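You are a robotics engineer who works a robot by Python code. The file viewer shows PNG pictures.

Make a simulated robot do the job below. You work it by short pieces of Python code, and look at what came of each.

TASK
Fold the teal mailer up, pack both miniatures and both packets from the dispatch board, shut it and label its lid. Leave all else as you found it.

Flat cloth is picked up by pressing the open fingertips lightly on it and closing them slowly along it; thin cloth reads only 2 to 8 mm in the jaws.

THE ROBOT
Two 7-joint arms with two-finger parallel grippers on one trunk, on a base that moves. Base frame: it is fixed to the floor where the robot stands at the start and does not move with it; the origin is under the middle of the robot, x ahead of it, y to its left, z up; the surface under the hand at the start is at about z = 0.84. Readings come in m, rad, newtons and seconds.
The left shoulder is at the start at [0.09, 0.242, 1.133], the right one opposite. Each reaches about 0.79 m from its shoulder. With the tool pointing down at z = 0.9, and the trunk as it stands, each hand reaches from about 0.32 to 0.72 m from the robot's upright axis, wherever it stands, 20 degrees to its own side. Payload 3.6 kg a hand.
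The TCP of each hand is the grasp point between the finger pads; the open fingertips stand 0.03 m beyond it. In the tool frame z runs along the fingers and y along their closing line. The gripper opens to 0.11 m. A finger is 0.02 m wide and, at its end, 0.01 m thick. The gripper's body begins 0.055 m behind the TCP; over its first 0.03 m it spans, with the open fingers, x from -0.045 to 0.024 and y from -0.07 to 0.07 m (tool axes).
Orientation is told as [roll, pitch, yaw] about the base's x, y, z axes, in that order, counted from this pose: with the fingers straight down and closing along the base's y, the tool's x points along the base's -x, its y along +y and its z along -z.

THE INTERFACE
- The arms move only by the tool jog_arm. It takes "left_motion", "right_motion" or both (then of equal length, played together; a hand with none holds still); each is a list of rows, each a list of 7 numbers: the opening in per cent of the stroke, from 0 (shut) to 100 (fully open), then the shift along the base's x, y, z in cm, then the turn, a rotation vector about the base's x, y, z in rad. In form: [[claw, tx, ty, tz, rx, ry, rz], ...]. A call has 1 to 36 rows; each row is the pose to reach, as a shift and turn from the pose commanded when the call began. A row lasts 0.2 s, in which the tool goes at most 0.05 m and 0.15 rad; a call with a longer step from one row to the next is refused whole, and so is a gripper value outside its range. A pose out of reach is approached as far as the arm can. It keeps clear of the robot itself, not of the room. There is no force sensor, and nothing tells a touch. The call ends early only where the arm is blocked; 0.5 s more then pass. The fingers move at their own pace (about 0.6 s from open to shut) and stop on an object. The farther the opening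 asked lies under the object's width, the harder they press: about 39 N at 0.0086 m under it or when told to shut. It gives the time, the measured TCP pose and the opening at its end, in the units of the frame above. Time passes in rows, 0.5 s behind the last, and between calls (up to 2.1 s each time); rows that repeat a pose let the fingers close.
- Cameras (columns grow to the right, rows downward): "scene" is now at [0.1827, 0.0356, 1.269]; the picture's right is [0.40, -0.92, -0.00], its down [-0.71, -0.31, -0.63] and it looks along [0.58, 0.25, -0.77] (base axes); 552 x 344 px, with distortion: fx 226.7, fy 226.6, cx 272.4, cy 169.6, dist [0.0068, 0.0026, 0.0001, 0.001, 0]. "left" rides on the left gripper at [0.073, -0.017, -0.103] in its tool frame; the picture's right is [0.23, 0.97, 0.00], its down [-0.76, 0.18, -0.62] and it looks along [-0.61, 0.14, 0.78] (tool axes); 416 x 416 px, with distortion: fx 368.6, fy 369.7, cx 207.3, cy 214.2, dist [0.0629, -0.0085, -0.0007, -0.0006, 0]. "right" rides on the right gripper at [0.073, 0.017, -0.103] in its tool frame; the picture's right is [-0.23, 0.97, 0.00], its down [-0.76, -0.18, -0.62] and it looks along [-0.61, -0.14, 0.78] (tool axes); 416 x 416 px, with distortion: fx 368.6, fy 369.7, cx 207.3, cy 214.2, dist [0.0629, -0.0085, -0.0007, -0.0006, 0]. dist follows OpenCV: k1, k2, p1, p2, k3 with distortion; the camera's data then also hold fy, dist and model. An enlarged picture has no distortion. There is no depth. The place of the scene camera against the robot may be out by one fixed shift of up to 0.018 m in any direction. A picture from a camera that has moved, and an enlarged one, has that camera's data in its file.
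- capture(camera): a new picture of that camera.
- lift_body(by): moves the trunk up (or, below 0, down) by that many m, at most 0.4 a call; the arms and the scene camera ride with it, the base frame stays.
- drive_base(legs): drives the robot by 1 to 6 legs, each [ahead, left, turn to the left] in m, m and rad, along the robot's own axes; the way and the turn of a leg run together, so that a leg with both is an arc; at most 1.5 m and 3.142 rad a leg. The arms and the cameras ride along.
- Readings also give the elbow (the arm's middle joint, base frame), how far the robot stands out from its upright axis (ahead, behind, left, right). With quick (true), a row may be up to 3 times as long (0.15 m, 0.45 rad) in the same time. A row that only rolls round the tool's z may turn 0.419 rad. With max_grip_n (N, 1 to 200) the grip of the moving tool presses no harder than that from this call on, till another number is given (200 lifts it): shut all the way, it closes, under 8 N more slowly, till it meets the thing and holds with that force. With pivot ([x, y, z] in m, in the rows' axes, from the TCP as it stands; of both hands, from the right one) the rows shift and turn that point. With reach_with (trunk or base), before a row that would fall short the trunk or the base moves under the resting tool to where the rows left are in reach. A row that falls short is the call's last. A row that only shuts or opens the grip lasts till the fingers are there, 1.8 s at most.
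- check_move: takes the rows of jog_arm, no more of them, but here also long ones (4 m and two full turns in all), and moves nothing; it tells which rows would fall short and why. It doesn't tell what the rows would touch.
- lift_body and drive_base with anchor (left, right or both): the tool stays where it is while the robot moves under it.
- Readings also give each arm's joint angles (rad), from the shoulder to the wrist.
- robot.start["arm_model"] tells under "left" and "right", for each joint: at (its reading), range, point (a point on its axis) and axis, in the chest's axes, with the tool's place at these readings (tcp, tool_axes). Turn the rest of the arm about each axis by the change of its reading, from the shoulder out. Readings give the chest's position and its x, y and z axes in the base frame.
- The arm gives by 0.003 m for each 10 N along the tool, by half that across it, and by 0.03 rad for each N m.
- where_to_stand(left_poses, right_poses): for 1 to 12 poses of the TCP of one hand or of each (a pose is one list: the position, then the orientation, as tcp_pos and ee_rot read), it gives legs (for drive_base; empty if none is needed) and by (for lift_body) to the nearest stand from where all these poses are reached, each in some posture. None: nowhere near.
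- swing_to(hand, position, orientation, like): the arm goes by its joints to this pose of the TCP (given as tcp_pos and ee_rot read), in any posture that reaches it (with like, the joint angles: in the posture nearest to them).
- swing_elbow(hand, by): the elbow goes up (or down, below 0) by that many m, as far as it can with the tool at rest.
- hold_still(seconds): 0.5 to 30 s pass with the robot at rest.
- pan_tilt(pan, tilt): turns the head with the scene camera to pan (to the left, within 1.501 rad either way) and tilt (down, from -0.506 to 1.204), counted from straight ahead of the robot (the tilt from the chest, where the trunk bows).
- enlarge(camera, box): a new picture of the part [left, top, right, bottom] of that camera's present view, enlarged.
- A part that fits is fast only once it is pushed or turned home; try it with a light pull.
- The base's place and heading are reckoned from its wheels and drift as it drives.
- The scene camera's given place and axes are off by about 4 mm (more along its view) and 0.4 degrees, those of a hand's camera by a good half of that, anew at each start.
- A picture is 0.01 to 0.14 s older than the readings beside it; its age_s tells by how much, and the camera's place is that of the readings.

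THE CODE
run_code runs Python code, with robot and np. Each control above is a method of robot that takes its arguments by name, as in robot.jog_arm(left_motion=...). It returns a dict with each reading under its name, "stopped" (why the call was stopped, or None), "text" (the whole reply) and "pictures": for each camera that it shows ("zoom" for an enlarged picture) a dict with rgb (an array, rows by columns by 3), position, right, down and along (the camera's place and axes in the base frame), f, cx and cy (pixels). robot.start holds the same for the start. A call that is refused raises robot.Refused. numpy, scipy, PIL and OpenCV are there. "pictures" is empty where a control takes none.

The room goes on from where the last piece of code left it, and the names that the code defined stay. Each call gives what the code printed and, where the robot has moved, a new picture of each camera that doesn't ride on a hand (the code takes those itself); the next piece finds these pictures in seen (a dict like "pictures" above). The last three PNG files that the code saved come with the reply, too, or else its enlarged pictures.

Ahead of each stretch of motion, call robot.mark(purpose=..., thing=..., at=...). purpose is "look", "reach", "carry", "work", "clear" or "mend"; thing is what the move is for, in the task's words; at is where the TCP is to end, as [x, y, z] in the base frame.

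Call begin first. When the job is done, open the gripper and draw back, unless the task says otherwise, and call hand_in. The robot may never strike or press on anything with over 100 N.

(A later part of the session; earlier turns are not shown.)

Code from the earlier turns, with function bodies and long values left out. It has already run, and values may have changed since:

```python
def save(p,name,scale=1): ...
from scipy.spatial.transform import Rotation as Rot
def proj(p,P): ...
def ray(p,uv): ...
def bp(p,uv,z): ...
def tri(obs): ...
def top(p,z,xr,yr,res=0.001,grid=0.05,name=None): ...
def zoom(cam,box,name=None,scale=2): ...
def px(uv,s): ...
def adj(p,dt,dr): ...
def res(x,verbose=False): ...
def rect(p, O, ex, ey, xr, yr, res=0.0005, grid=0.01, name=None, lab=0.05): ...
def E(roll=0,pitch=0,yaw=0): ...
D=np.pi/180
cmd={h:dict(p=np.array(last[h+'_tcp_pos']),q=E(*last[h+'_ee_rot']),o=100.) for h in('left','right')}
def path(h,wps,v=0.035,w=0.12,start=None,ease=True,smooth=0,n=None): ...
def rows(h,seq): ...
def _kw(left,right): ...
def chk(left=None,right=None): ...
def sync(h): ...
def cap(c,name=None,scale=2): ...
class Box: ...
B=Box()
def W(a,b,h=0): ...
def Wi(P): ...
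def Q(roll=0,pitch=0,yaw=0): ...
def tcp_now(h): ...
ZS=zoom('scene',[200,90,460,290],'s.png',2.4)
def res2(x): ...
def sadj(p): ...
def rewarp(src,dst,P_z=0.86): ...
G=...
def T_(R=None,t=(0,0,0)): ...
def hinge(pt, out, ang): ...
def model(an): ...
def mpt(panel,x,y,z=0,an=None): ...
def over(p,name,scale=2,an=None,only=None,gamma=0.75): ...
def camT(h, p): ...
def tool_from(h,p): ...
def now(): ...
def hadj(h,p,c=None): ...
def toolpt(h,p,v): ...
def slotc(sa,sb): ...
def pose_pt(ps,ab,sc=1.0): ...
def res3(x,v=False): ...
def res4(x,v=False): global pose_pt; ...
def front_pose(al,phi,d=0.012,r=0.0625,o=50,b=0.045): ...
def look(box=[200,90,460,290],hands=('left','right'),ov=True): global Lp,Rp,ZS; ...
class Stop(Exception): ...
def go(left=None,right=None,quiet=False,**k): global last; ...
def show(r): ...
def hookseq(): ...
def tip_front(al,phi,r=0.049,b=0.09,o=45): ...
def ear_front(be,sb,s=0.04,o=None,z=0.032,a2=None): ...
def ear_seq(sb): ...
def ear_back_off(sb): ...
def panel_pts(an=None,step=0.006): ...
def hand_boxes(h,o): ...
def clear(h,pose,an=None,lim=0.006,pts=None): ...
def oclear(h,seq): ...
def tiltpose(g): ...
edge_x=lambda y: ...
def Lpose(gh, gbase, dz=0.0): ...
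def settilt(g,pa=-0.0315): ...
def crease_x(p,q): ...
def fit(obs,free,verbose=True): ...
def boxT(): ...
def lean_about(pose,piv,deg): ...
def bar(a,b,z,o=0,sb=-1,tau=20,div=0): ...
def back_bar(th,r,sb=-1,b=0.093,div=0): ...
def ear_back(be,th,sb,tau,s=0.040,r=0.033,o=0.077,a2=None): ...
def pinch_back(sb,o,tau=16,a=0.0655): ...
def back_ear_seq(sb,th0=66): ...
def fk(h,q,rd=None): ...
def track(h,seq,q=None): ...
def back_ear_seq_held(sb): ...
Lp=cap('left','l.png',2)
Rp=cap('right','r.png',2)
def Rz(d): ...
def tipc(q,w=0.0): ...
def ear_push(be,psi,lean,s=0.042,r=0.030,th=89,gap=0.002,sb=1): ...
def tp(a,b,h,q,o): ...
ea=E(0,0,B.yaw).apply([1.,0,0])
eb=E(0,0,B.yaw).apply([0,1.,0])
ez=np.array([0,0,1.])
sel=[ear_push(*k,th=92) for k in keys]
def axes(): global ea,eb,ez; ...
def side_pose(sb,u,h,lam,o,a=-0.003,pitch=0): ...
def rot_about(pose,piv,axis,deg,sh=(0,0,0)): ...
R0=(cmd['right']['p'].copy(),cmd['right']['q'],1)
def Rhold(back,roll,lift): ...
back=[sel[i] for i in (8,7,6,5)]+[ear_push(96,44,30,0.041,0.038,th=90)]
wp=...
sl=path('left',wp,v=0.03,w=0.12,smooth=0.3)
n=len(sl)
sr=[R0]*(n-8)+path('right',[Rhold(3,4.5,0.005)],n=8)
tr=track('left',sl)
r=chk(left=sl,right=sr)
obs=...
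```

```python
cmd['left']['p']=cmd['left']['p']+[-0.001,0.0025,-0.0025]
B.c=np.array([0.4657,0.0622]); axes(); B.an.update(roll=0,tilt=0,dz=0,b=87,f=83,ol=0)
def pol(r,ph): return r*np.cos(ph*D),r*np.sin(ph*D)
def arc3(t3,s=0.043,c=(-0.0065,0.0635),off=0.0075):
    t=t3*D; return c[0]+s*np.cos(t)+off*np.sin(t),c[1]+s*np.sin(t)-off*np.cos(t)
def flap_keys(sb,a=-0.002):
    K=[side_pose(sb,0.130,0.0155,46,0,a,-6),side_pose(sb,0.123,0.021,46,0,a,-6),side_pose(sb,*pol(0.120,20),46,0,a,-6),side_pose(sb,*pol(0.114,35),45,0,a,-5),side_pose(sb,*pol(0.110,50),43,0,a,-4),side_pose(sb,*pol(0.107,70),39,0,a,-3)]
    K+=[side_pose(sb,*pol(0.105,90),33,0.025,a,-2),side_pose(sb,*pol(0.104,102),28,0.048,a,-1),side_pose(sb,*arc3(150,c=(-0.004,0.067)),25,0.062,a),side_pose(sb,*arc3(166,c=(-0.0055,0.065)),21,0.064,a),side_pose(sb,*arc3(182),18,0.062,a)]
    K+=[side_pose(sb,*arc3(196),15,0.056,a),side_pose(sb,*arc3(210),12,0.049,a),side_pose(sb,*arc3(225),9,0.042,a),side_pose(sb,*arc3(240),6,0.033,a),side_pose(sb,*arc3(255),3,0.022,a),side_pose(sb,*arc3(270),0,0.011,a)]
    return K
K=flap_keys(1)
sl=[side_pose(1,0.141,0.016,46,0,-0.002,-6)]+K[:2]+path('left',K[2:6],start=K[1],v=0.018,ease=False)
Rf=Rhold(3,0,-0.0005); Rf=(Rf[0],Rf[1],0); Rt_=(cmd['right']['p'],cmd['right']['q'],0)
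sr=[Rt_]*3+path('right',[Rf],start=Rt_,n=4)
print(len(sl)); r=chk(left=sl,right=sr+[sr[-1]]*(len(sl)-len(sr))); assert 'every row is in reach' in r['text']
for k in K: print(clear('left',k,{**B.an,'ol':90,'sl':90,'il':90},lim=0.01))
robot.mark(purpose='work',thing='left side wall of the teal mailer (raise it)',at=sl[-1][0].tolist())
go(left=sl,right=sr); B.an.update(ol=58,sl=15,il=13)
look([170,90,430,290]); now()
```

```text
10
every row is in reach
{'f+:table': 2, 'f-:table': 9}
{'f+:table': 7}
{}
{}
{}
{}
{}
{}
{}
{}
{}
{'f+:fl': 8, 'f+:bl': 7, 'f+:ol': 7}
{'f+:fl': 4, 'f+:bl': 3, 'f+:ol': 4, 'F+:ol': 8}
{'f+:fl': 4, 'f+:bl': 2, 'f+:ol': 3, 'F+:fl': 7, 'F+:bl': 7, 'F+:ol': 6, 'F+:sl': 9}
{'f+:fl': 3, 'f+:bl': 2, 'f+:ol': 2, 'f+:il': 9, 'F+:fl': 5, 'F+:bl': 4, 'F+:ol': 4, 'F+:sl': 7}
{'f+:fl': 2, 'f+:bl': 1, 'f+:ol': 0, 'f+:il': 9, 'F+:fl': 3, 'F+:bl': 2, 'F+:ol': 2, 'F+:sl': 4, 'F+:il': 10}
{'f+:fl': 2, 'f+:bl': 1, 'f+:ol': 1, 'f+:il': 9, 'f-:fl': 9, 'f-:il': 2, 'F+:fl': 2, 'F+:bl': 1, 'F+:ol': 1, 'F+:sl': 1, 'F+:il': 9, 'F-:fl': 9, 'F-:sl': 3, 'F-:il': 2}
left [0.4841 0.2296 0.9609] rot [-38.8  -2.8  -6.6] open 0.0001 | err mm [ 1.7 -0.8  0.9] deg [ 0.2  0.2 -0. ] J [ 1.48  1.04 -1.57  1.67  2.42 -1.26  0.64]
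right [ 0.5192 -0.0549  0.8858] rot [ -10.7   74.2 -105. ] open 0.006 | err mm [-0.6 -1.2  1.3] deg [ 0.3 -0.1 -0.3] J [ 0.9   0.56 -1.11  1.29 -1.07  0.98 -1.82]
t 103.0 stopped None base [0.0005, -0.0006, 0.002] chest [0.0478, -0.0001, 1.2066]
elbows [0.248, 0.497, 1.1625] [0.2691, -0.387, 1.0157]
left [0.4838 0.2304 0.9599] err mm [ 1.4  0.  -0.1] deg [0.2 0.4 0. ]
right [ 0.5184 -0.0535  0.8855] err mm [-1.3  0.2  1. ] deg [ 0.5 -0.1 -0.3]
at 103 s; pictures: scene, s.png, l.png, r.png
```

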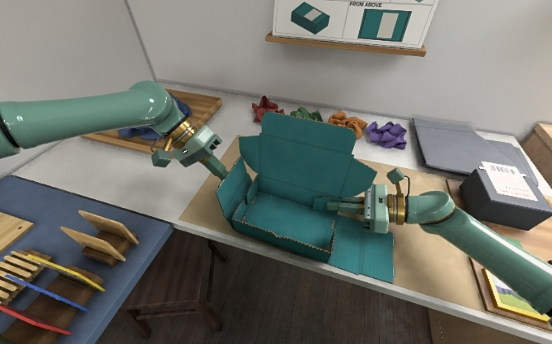

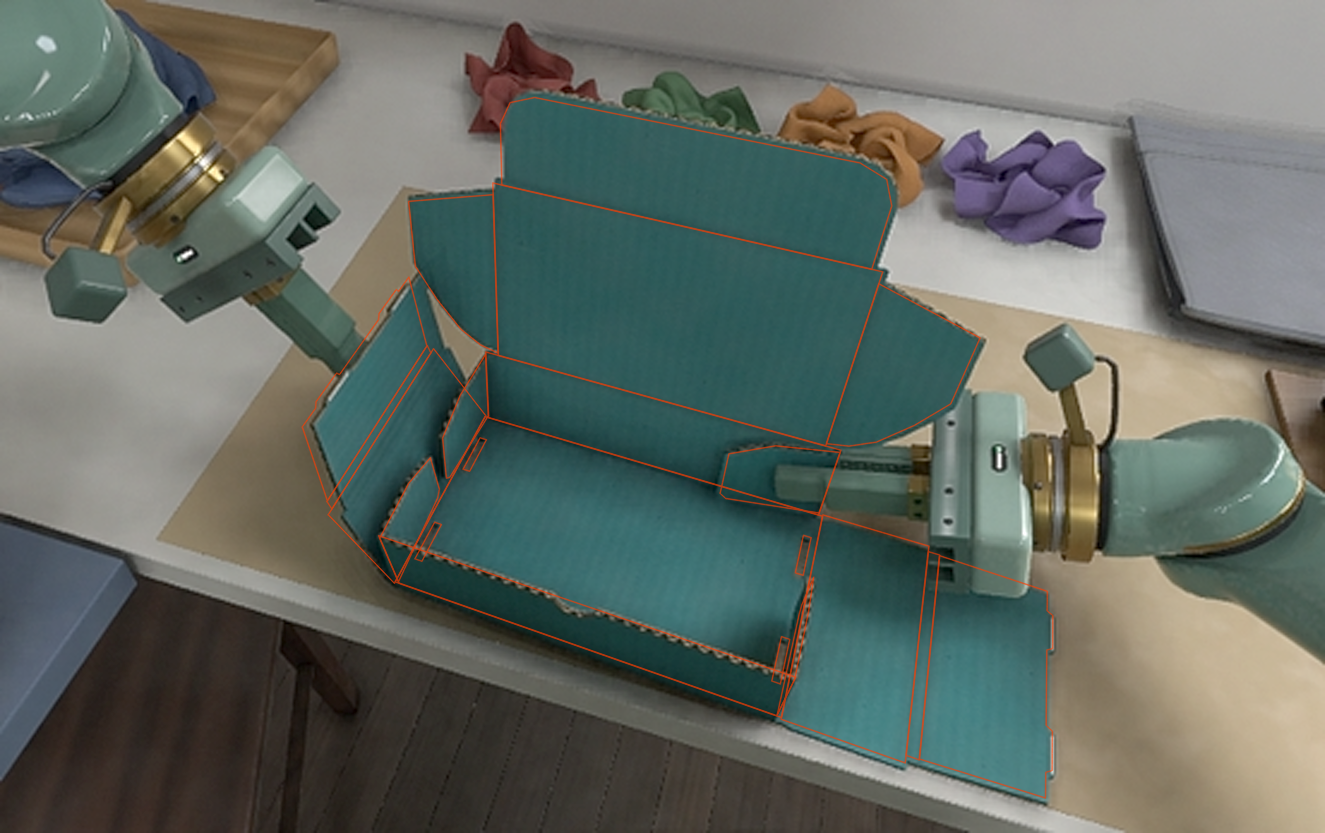

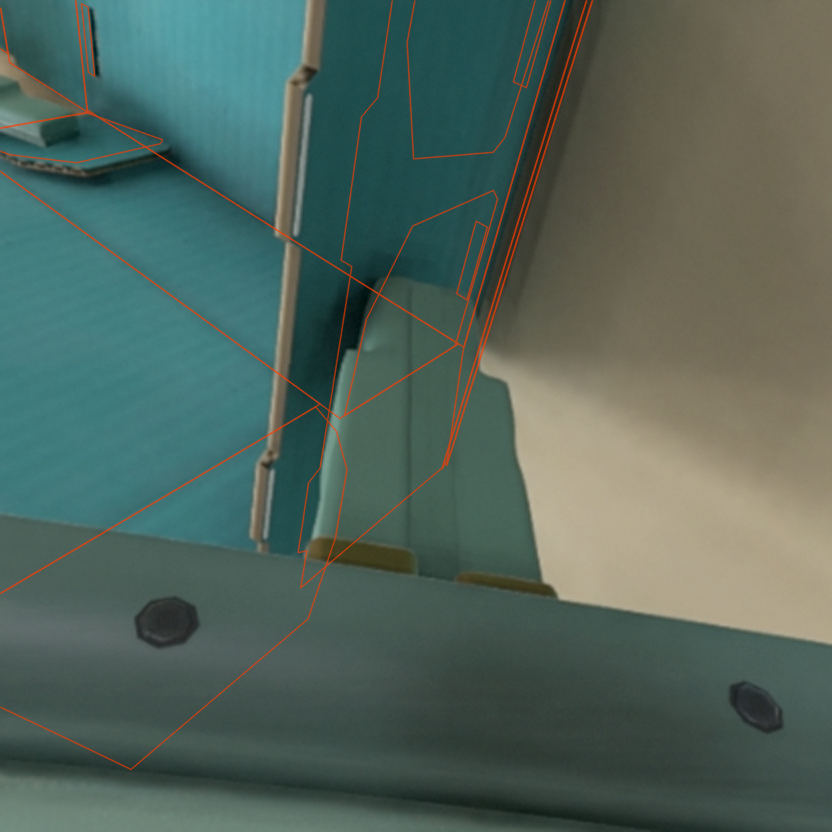

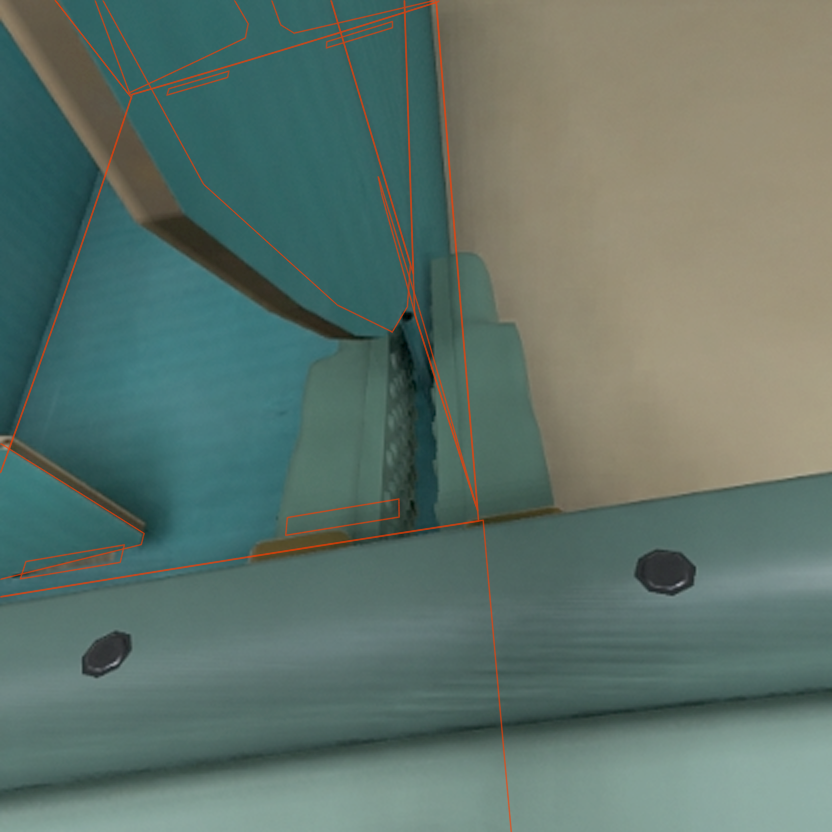

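```python
obs=[(ZS,2.4,'wl',(0.0525,-0.103),(409,197)),(ZS,2.4,'wr',(0.0525,0.103),(984,340)),
(ZS,2.4,'il',(0.06,-0.06),(416,277)),(ZS,2.4,'il',(0.06,0.06),(311,428)),(ZS,2.4,'ol',(0.063,0.067),(343,515)),(ZS,2.4,'ol',(0.063,-0.067),(450,349)),
(ZS,2.4,'f',(0.0625,-0.1103),(381,536)),(ZS,2.4,'f',(0.0625,0.1103),(795,678)),(ZS,2.4,'f',(0,0.1103),(780,716)),(ZS,2.4,'f',(0,-0.1103),(398,580)),
(Lp,2,'il',(0.063,0.045),(288,80)),(Lp,2,'il',(0.063,0.024),(276,236)),(Lp,2,'il',(0.063,-0.024),(255,466)),(Lp,2,'il',(0.063,-0.045),(250,540)),(Lp,2,'base',(0.0212,-0.1065),(88,8)),(Lp,2,'base',(0.0483,-0.1065),(96,76)),(Rp,2,'wr',(0.0525,0.056),(147,220))]
fit(obs,['x','y','yaw','f','b','lid','roll','ol','sl','il'])
print(Wi(mpt('wl',0.0525,-0.056)),Wi(mpt('il',0.06,-0.06)),Wi(mpt('il',0.06,0)),Wi(mpt('il',0,0)))
over(Lp,'l.png'); over(ZS,'s.png',2.4)
```

```text
{'x': 0.4649, 'y': 0.0626, 'yaw': -0.1091, 'f': 83.5223, 'b': 94.8033, 'lid': -11.8715, 'roll': 0.3386, 'ol': 70.4121, 'sl': -12.6409, 'il': 25.4275} res [[-1.3, 2.8], [-2.2, 0.5], [0.8, -1.1], [0.7, -0.6], [0.7, 0.8], [-0.9, -0.6], [-1.3, 0.1], [0.5, -0.5], [-1.6, 0.0], [-0.3, 1.9], [-1.2, 1.5], [-0.4, -1.0], [1.5, 0.3], [1.1, -0.4], [-0.8, -1.5], [-1.4, -1.0], [0.4, 0.3]]
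[0.0681 0.1544 0.1185] [0.0604 0.1446 0.126 ] [0.     0.1446 0.126 ] [0.     0.1378 0.0661]
at 103 s; pictures: l.png, s.png
```

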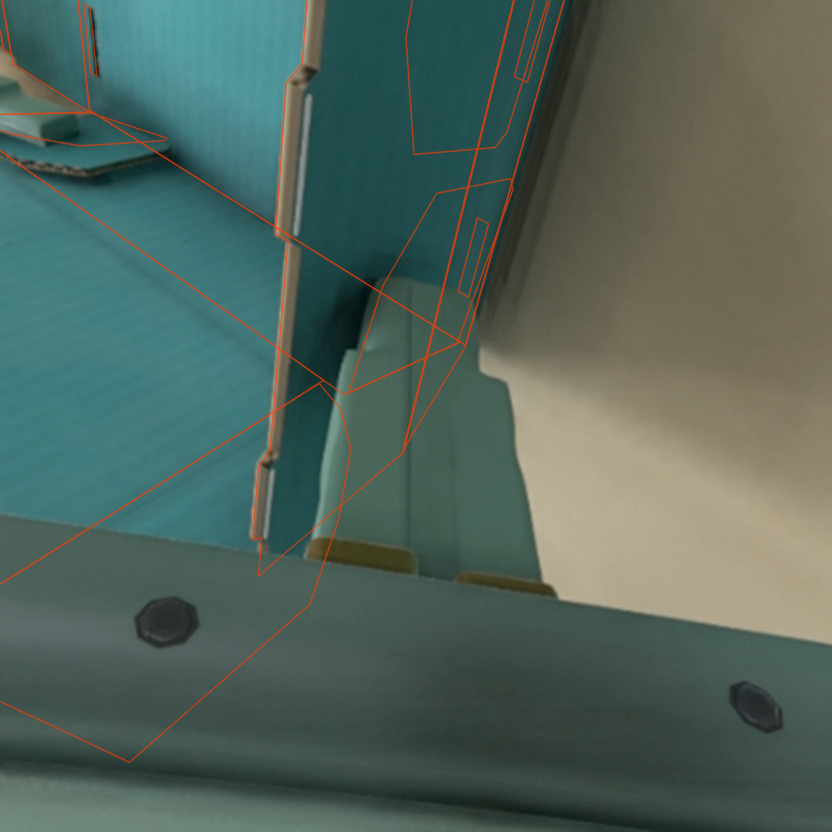

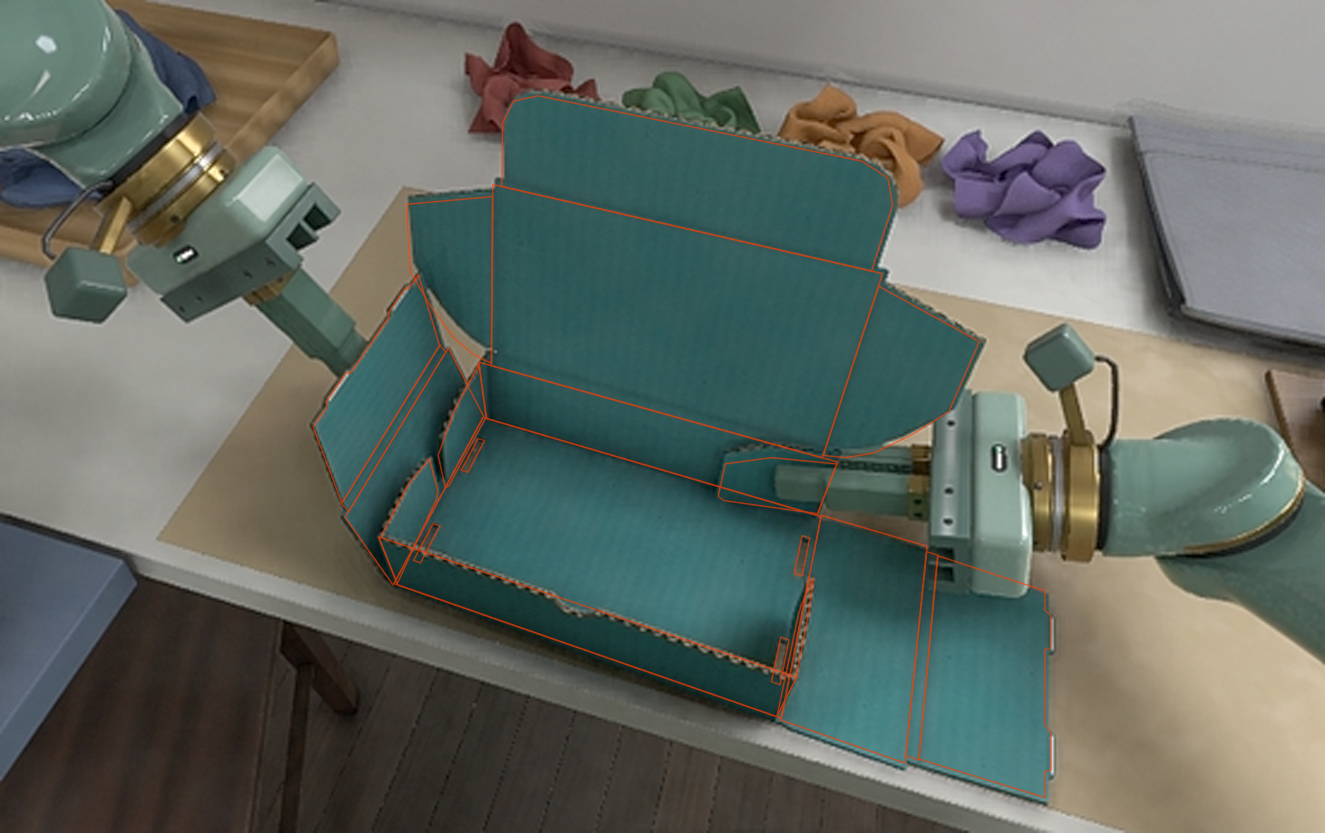

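```python
B.an.update(b=88,lid=0,roll=0,ol=69,sl=7,il=7); axes()
K=flap_keys(1)
K[7]=side_pose(1,*pol(0.106,101),28,0.048,-0.002,-1)
K[8]=side_pose(1,*arc3(150,s=0.041,c=(-0.004,0.067)),25,0.060,-0.002)
sl=path('left',K[6:11],v=0.016,w=0.1)
for p in sl[-4:]: print(clear('left',p,{**B.an,'ol':90,'sl':45,'il':45},lim=0.01))
print(len(sl)); r=chk(left=sl); assert 'every row is in reach' in r['text']
robot.mark(purpose='work',thing='left inner wall of the teal mailer (roll it over)',at=sl[-1][0].tolist())
go(left=sl); B.an.update(ol=90,sl=46,il=46)
look([170,90,430,290]); now()
```

```text
{}
{}
{'f-:il': 1}
{'f-:il': -3}
7
every row is in reach
left [0.4762 0.1664 0.9292] rot [-17.9   0.3  -6. ] open 0.0617 | err mm [ 1.9 -0.9  3.9] deg [0.1 0.3 0.2] J [ 1.64  0.79 -1.78  1.77  2.06 -1.29  1.17]
right [ 0.5189 -0.0551  0.8856] rot [ -10.8   74.1 -104.9] open 0.006 | err mm [-0.9 -1.4  1.1] deg [ 0.2 -0.1 -0. ] J [ 0.9   0.56 -1.12  1.3  -1.08  0.98 -1.81]
t 104.6 stopped None base [0.0005, -0.0006, 0.002] chest [0.0487, -0.0009, 1.205]
elbows [0.3052, 0.444, 1.1797] [0.2707, -0.3836, 1.0099]
left [0.4758 0.1658 0.9271] err mm [ 1.5 -1.5  1.7] deg [0.  0.4 0.3]
right [ 0.5177 -0.0538  0.8846] err mm [-2.1 -0.1  0.2] deg [ 0.4 -0.1  0. ]
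at 105 s; pictures: scene, s.png, l.png, r.png
```

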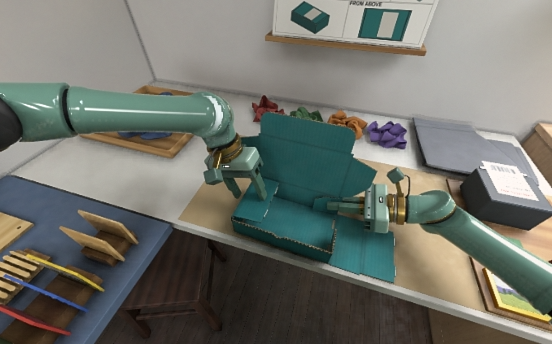

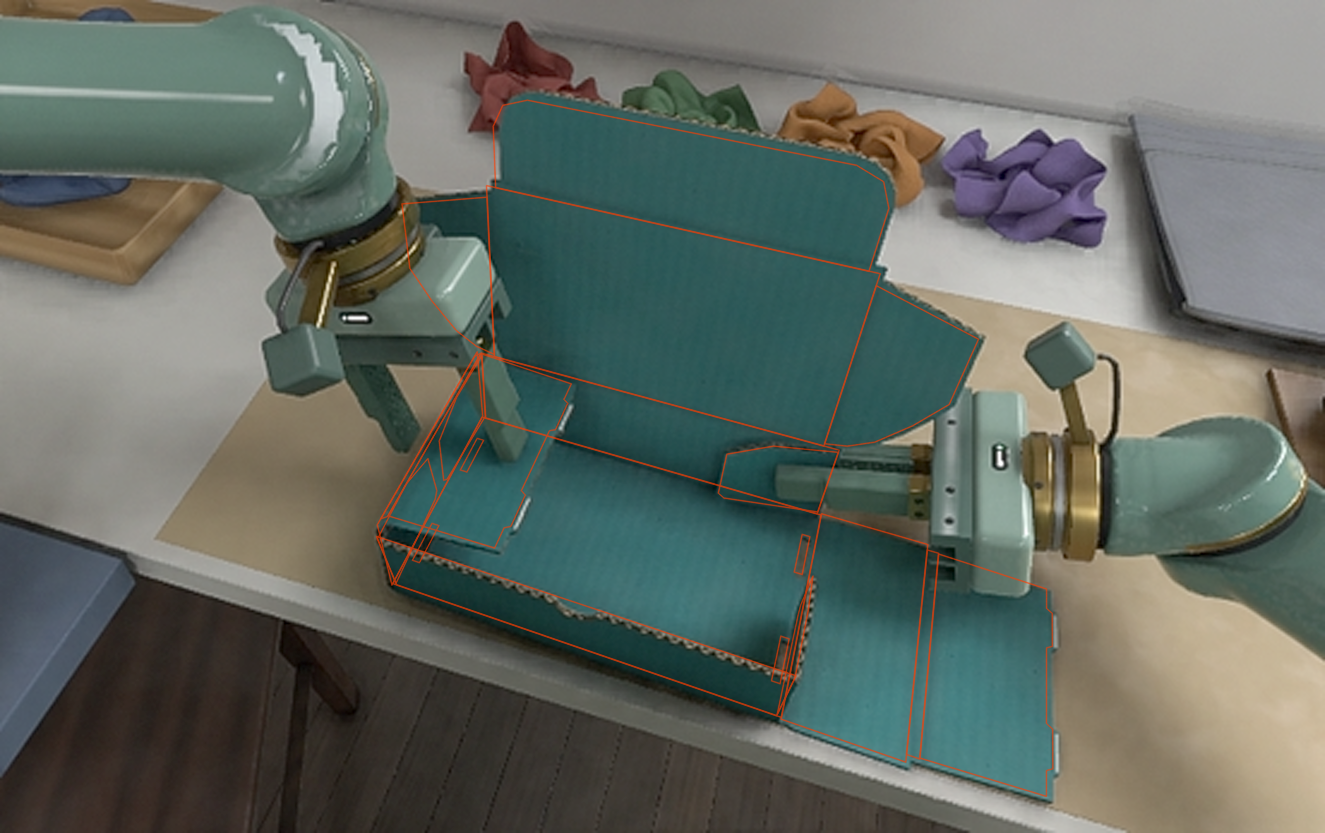

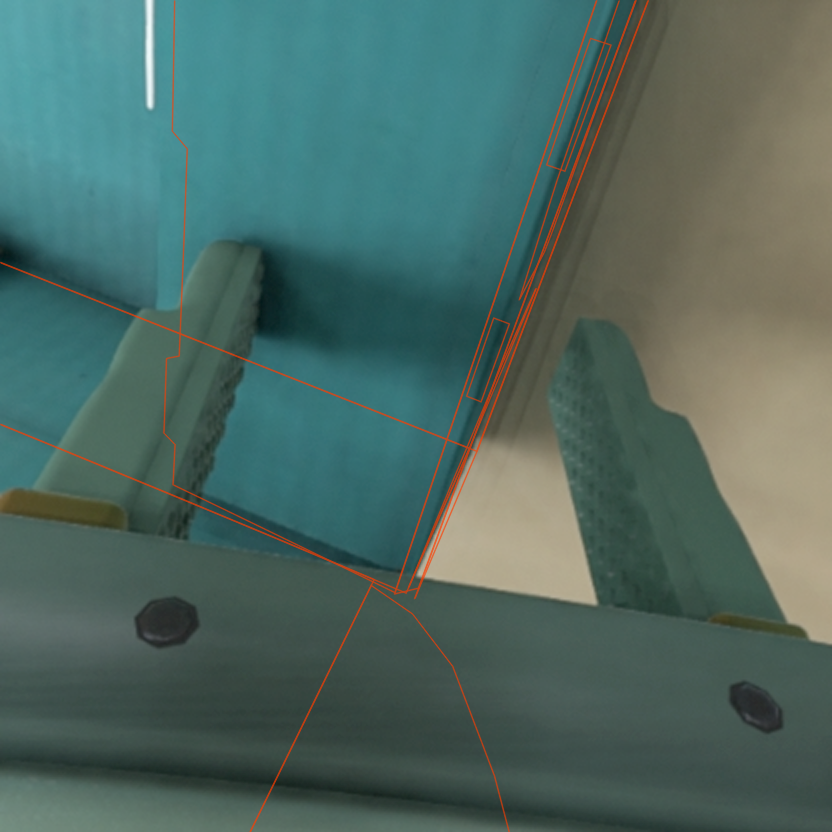

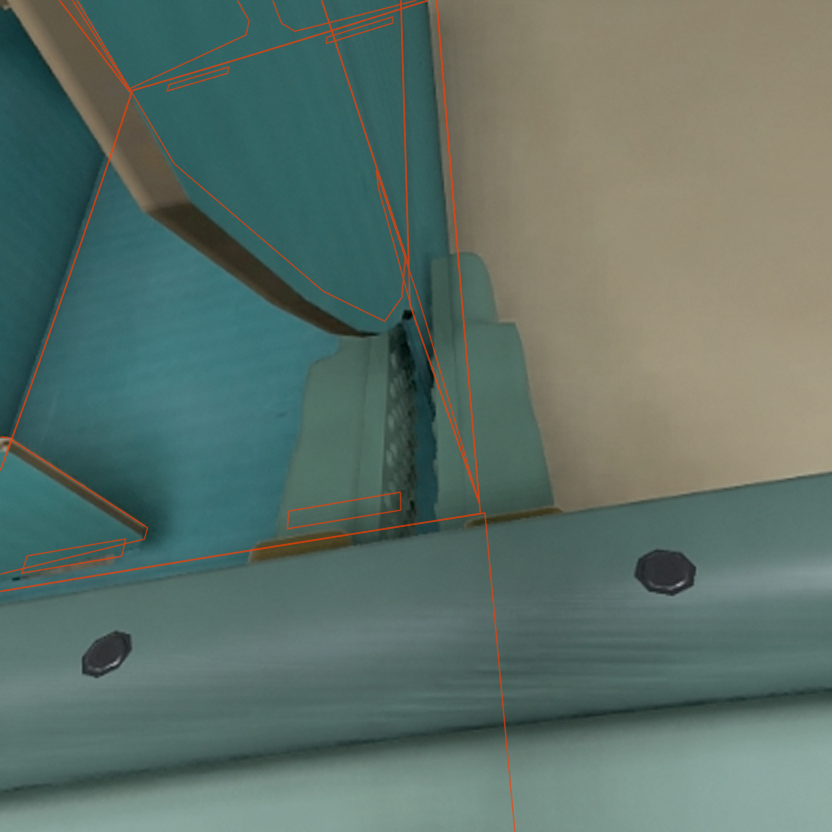

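```python
Z2=sadj(zoom('scene',[230,180,310,230])); over(Z2,'s.png',2,only=['none'])
obs=[(ZS,2.4,'il',(0.06,-0.06),(577,387)),(ZS,2.4,'il',(0.06,0.06),(505,553)),(ZS,2.4,'ol',(0.063,0.067),(383,528)),(ZS,2.4,'f',(0.0625,0.1103),(797,678)),(ZS,2.4,'f',(0,0.1103),(782,716)),(ZS,2.4,'f',(0,-0.1103),(395,588)),
(ZS,2.4,'il',(0.062,0.045,-0.002),(516,530)),(ZS,2.4,'il',(0.062,0.024,-0.002),(529,499)),(ZS,2.4,'il',(0.062,-0.024,-0.002),(560,433)),(ZS,2.4,'il',(0.062,-0.045,-0.002),(572,406)),
(Lp,2,'il',(0.062,0.024,-0.002),(150,107)),(Lp,2,'il',(0,-0.0625,-0.002),(400,570))]
fit(obs,['x','y','yaw','ol','sl','il'])
over(Lp,'l.png')
```

```text
{'x': 0.4632, 'y': 0.0627, 'yaw': -0.086, 'ol': 91.7298, 'sl': 95.1374, 'il': -9.1723} res [[-1.7, 0.6], [-1.5, 1.1], [-1.6, 2.0], [1.1, -1.3], [-1.0, -0.5], [0.2, 1.5], [-0.4, 0.3], [-0.2, -0.1], [-1.3, -0.4], [-1.5, -0.3], [0.2, 1.4], [-3.0, -1.3]]
at 105 s; pictures: s.png, l.png
```

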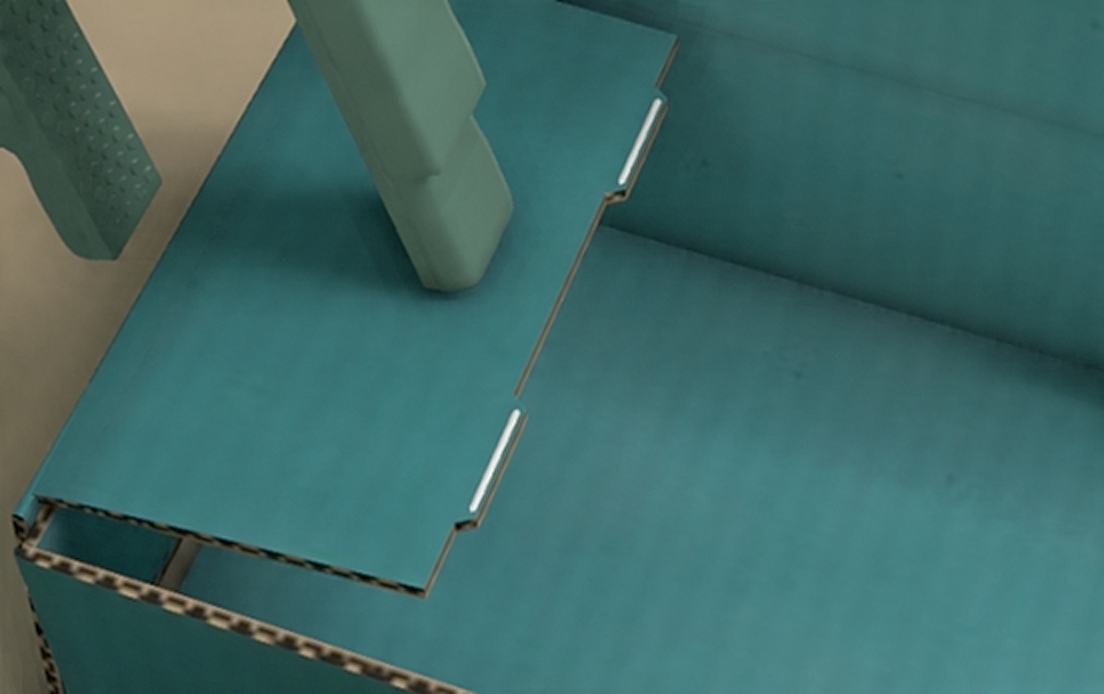

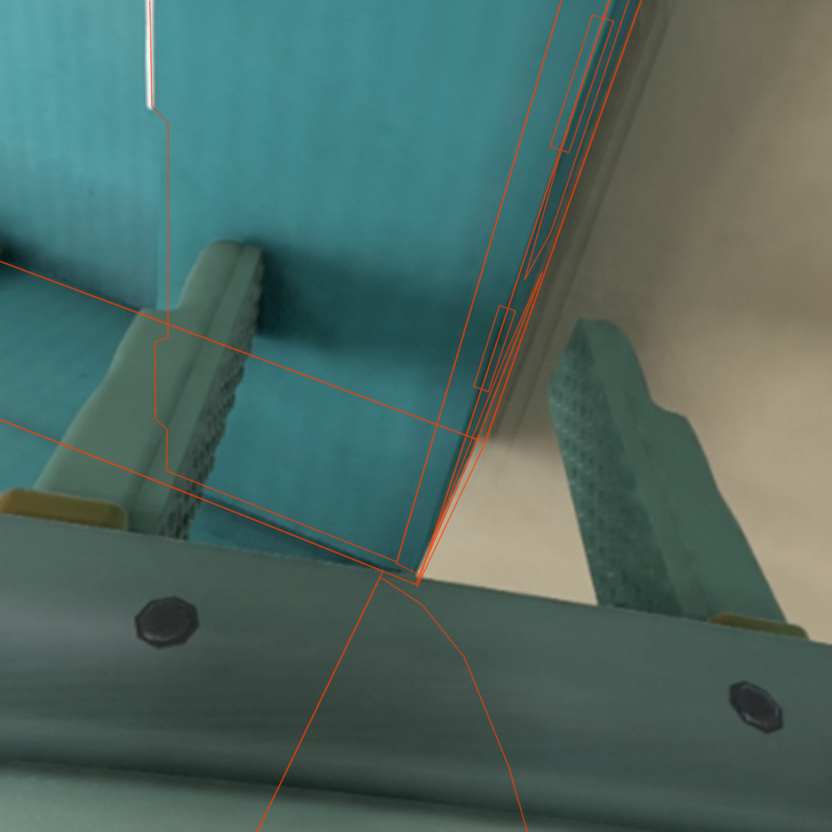

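```python
cmd['left']['p']=cmd['left']['p']+[0.0015,-0.0012,0.0025]
B.c=np.array([0.4649,0.0615]); B.yaw=-0.107; axes(); B.an.update(ol=91,sl=44,il=44)
K=flap_keys(1)
sl=path('left',K[11:16],v=0.009,w=0.06)
print(len(sl),[round(p[2]) for p in sl]); r=chk(left=sl); assert 'every row is in reach' in r['text']
robot.mark(purpose='work',thing='left inner wall of the teal mailer (push it down over the ears)',at=sl[-1][0].tolist())
go(left=sl); B.an.update(ol=90,sl=82,il=83)
look([170,90,430,290]); now()
Z2=sadj(zoom('scene',[225,170,305,230])); over(Z2,'r.png',2,only=['none'])
```

```text
6 [55, 50, 43, 35, 25, 20]
every row is in reach
left [0.4732 0.1641 0.8944] rot [-3.2  0.  -6. ] open 0.0241 | err mm [-0.9 -2.2  3.2] deg [-0.2  0.   0.2] J [ 1.67  0.65 -1.91  1.75  1.91 -1.39  1.4 ]
right [ 0.518  -0.0548  0.8843] rot [ -10.4   74.1 -104.5] open 0.006 | err mm [-1.8 -1.1 -0.2] deg [ 0.3 -0.2 -0.1] J [ 0.9   0.56 -1.12  1.3  -1.08  0.98 -1.81]
t 106.1 stopped None base [0.0005, -0.0007, 0.002] chest [0.0472, 0.0011, 1.2052]
elbows [0.3322, 0.406, 1.1832] [0.2707, -0.3836, 1.0099]
left [0.4736 0.1654 0.8935] err mm [-0.6 -0.9  2.2] deg [-0.2  0.2  0.1]
right [ 0.5192 -0.0547  0.8854] err mm [-0.5 -1.   1. ] deg [ 0.3 -0.2 -0.1]
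at 106 s; pictures: scene, s.png, l.png, r.png
```

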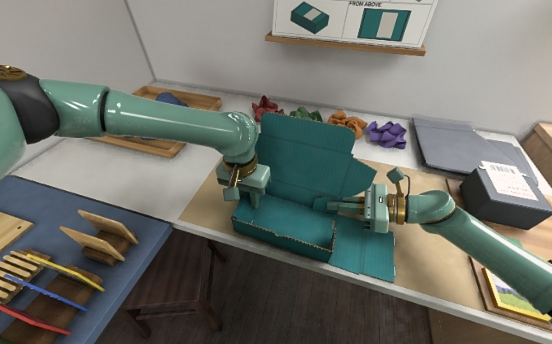

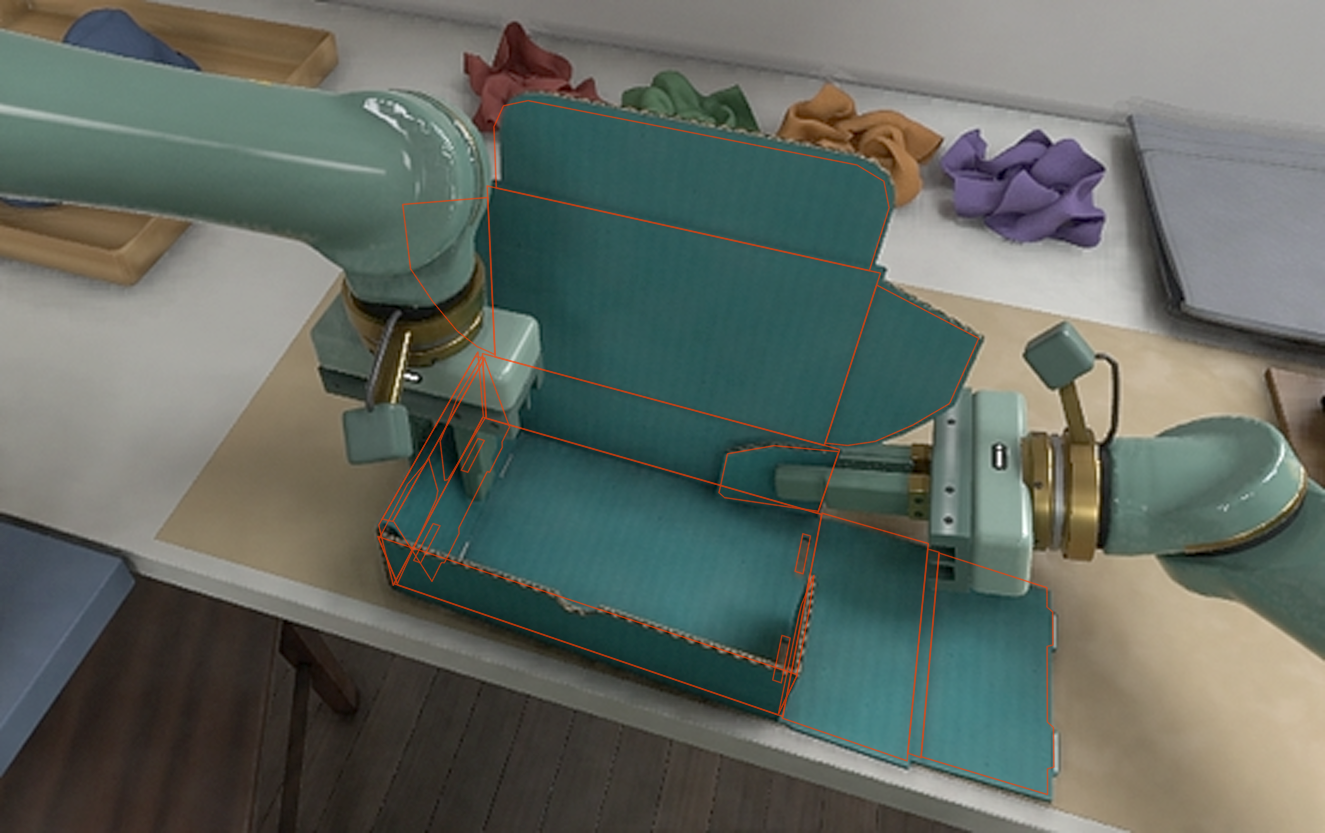

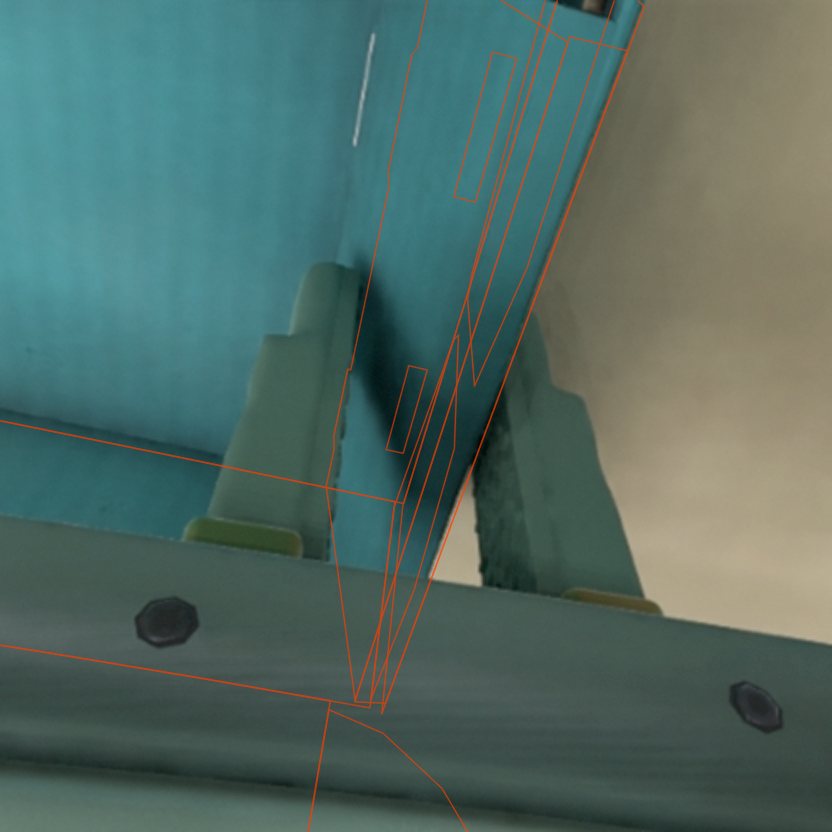

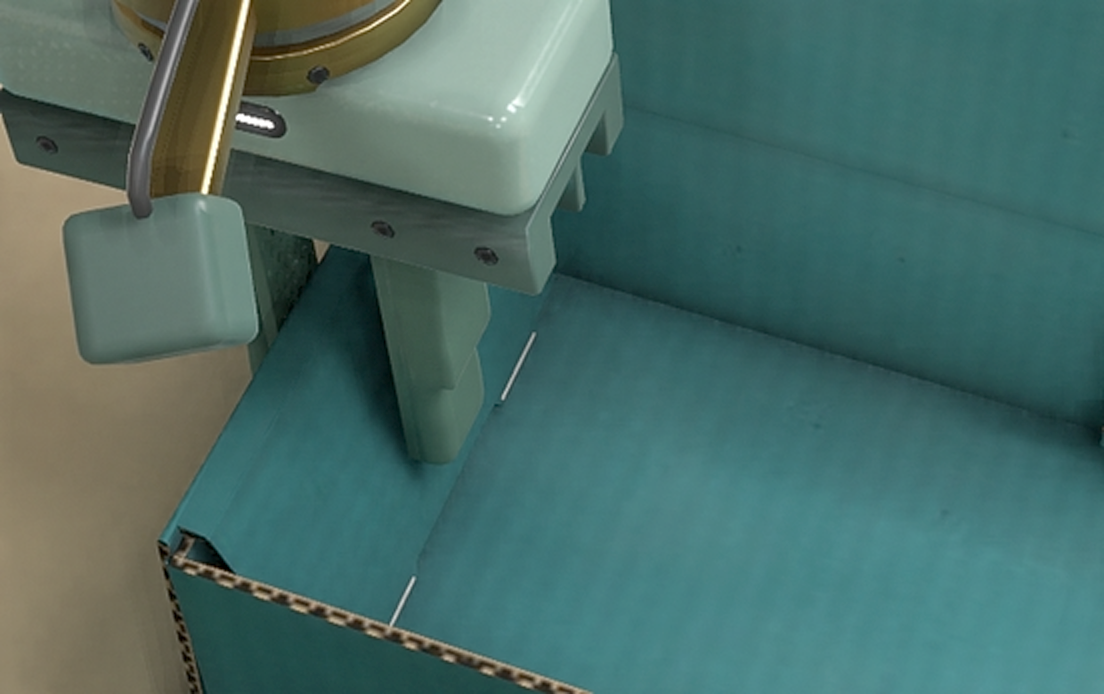

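```python
X,res=tri([(Lp,px((355,144),2)),(Z2,px((414,578),2))]); print(Wi(X),res)
for uv in((414,578),(503,400),(534,334)):
    print([np.round(Wi(bp(Z2,[px(uv,2)],B.z+h)[0]),4) for h in(0.001,0.005)])
ZL=hadj('left',zoom('left',[130,0,330,200])); over(ZL,'l.png',2,only=['none'])
Z3=sadj(zoom('scene',[238,205,278,232])); over(Z3,'s.png',2,only=['none'])
```

```text
[-0.0266  0.0831  0.0008] [array([-0.5,  0.6]), array([-0.5,  0.4])]
[array([-0.0264,  0.0829,  0.001 ]), array([-0.0286,  0.0816,  0.005 ])]
[array([0.0238, 0.0824, 0.001 ]), array([0.0212, 0.0812, 0.005 ])]
[array([0.0437, 0.0827, 0.001 ]), array([0.041 , 0.0814, 0.005 ])]
at 106 s; pictures: l.png, s.png
```

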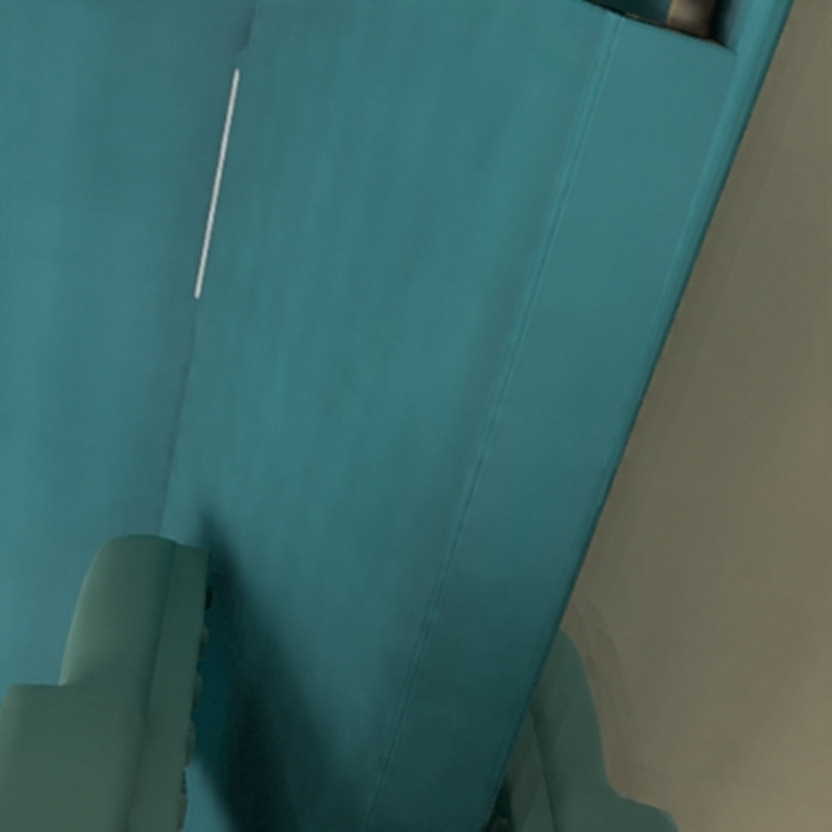

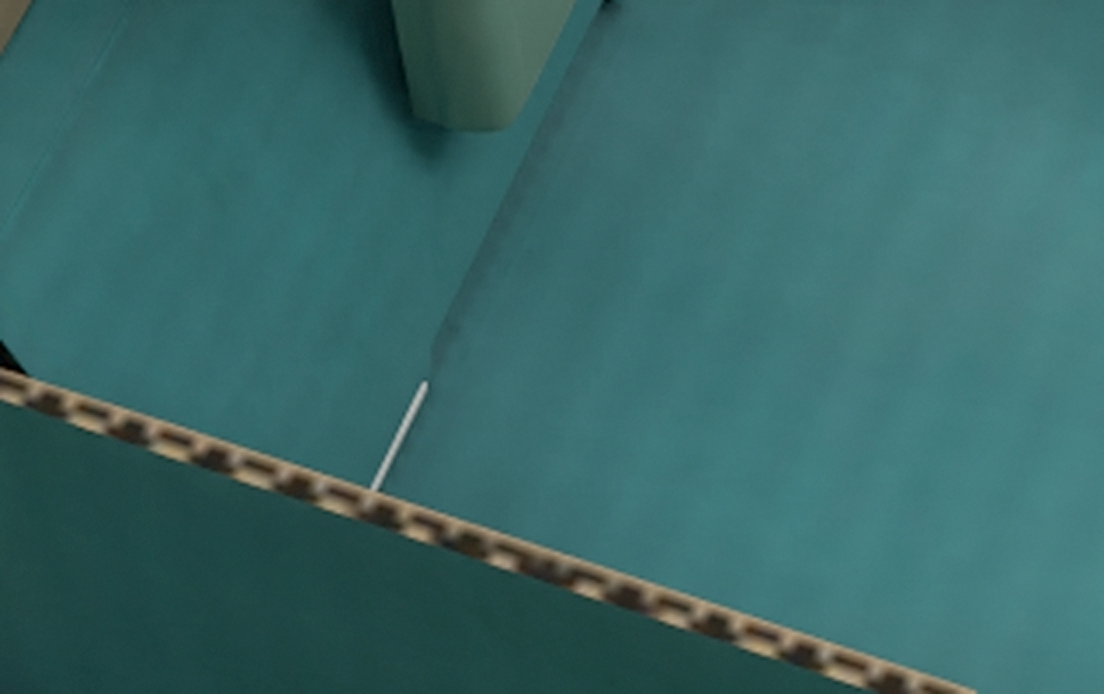

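```python
r=robot.capture(camera='left'); print(r.keys()); print(r['text'])
r=robot.check_move(left_motion=[[20,0,0,0,0,0,0]]); print({k:v for k,v in r.items() if 'open' in k}, r.keys())
ZL=hadj('left',zoom('left',[240,0,340,100])); over(ZL,'l.png',2,only=['none'])
ZR=hadj('right',zoom('right',[0,0,208,208])); over(ZR,'r.png',2,only=['none'])
Z3=sadj(zoom('scene',[240,185,270,205])); over(Z3,'s.png',2,only=['none'])
```

```text
dict_keys(['stopped', 'text', 'taken', 'pictures'])
taken
{} dict_keys(['stopped', 'text', 'every row is in reach', 'pictures'])
at 106 s; pictures: scene, l.png, r.png, s.png
```

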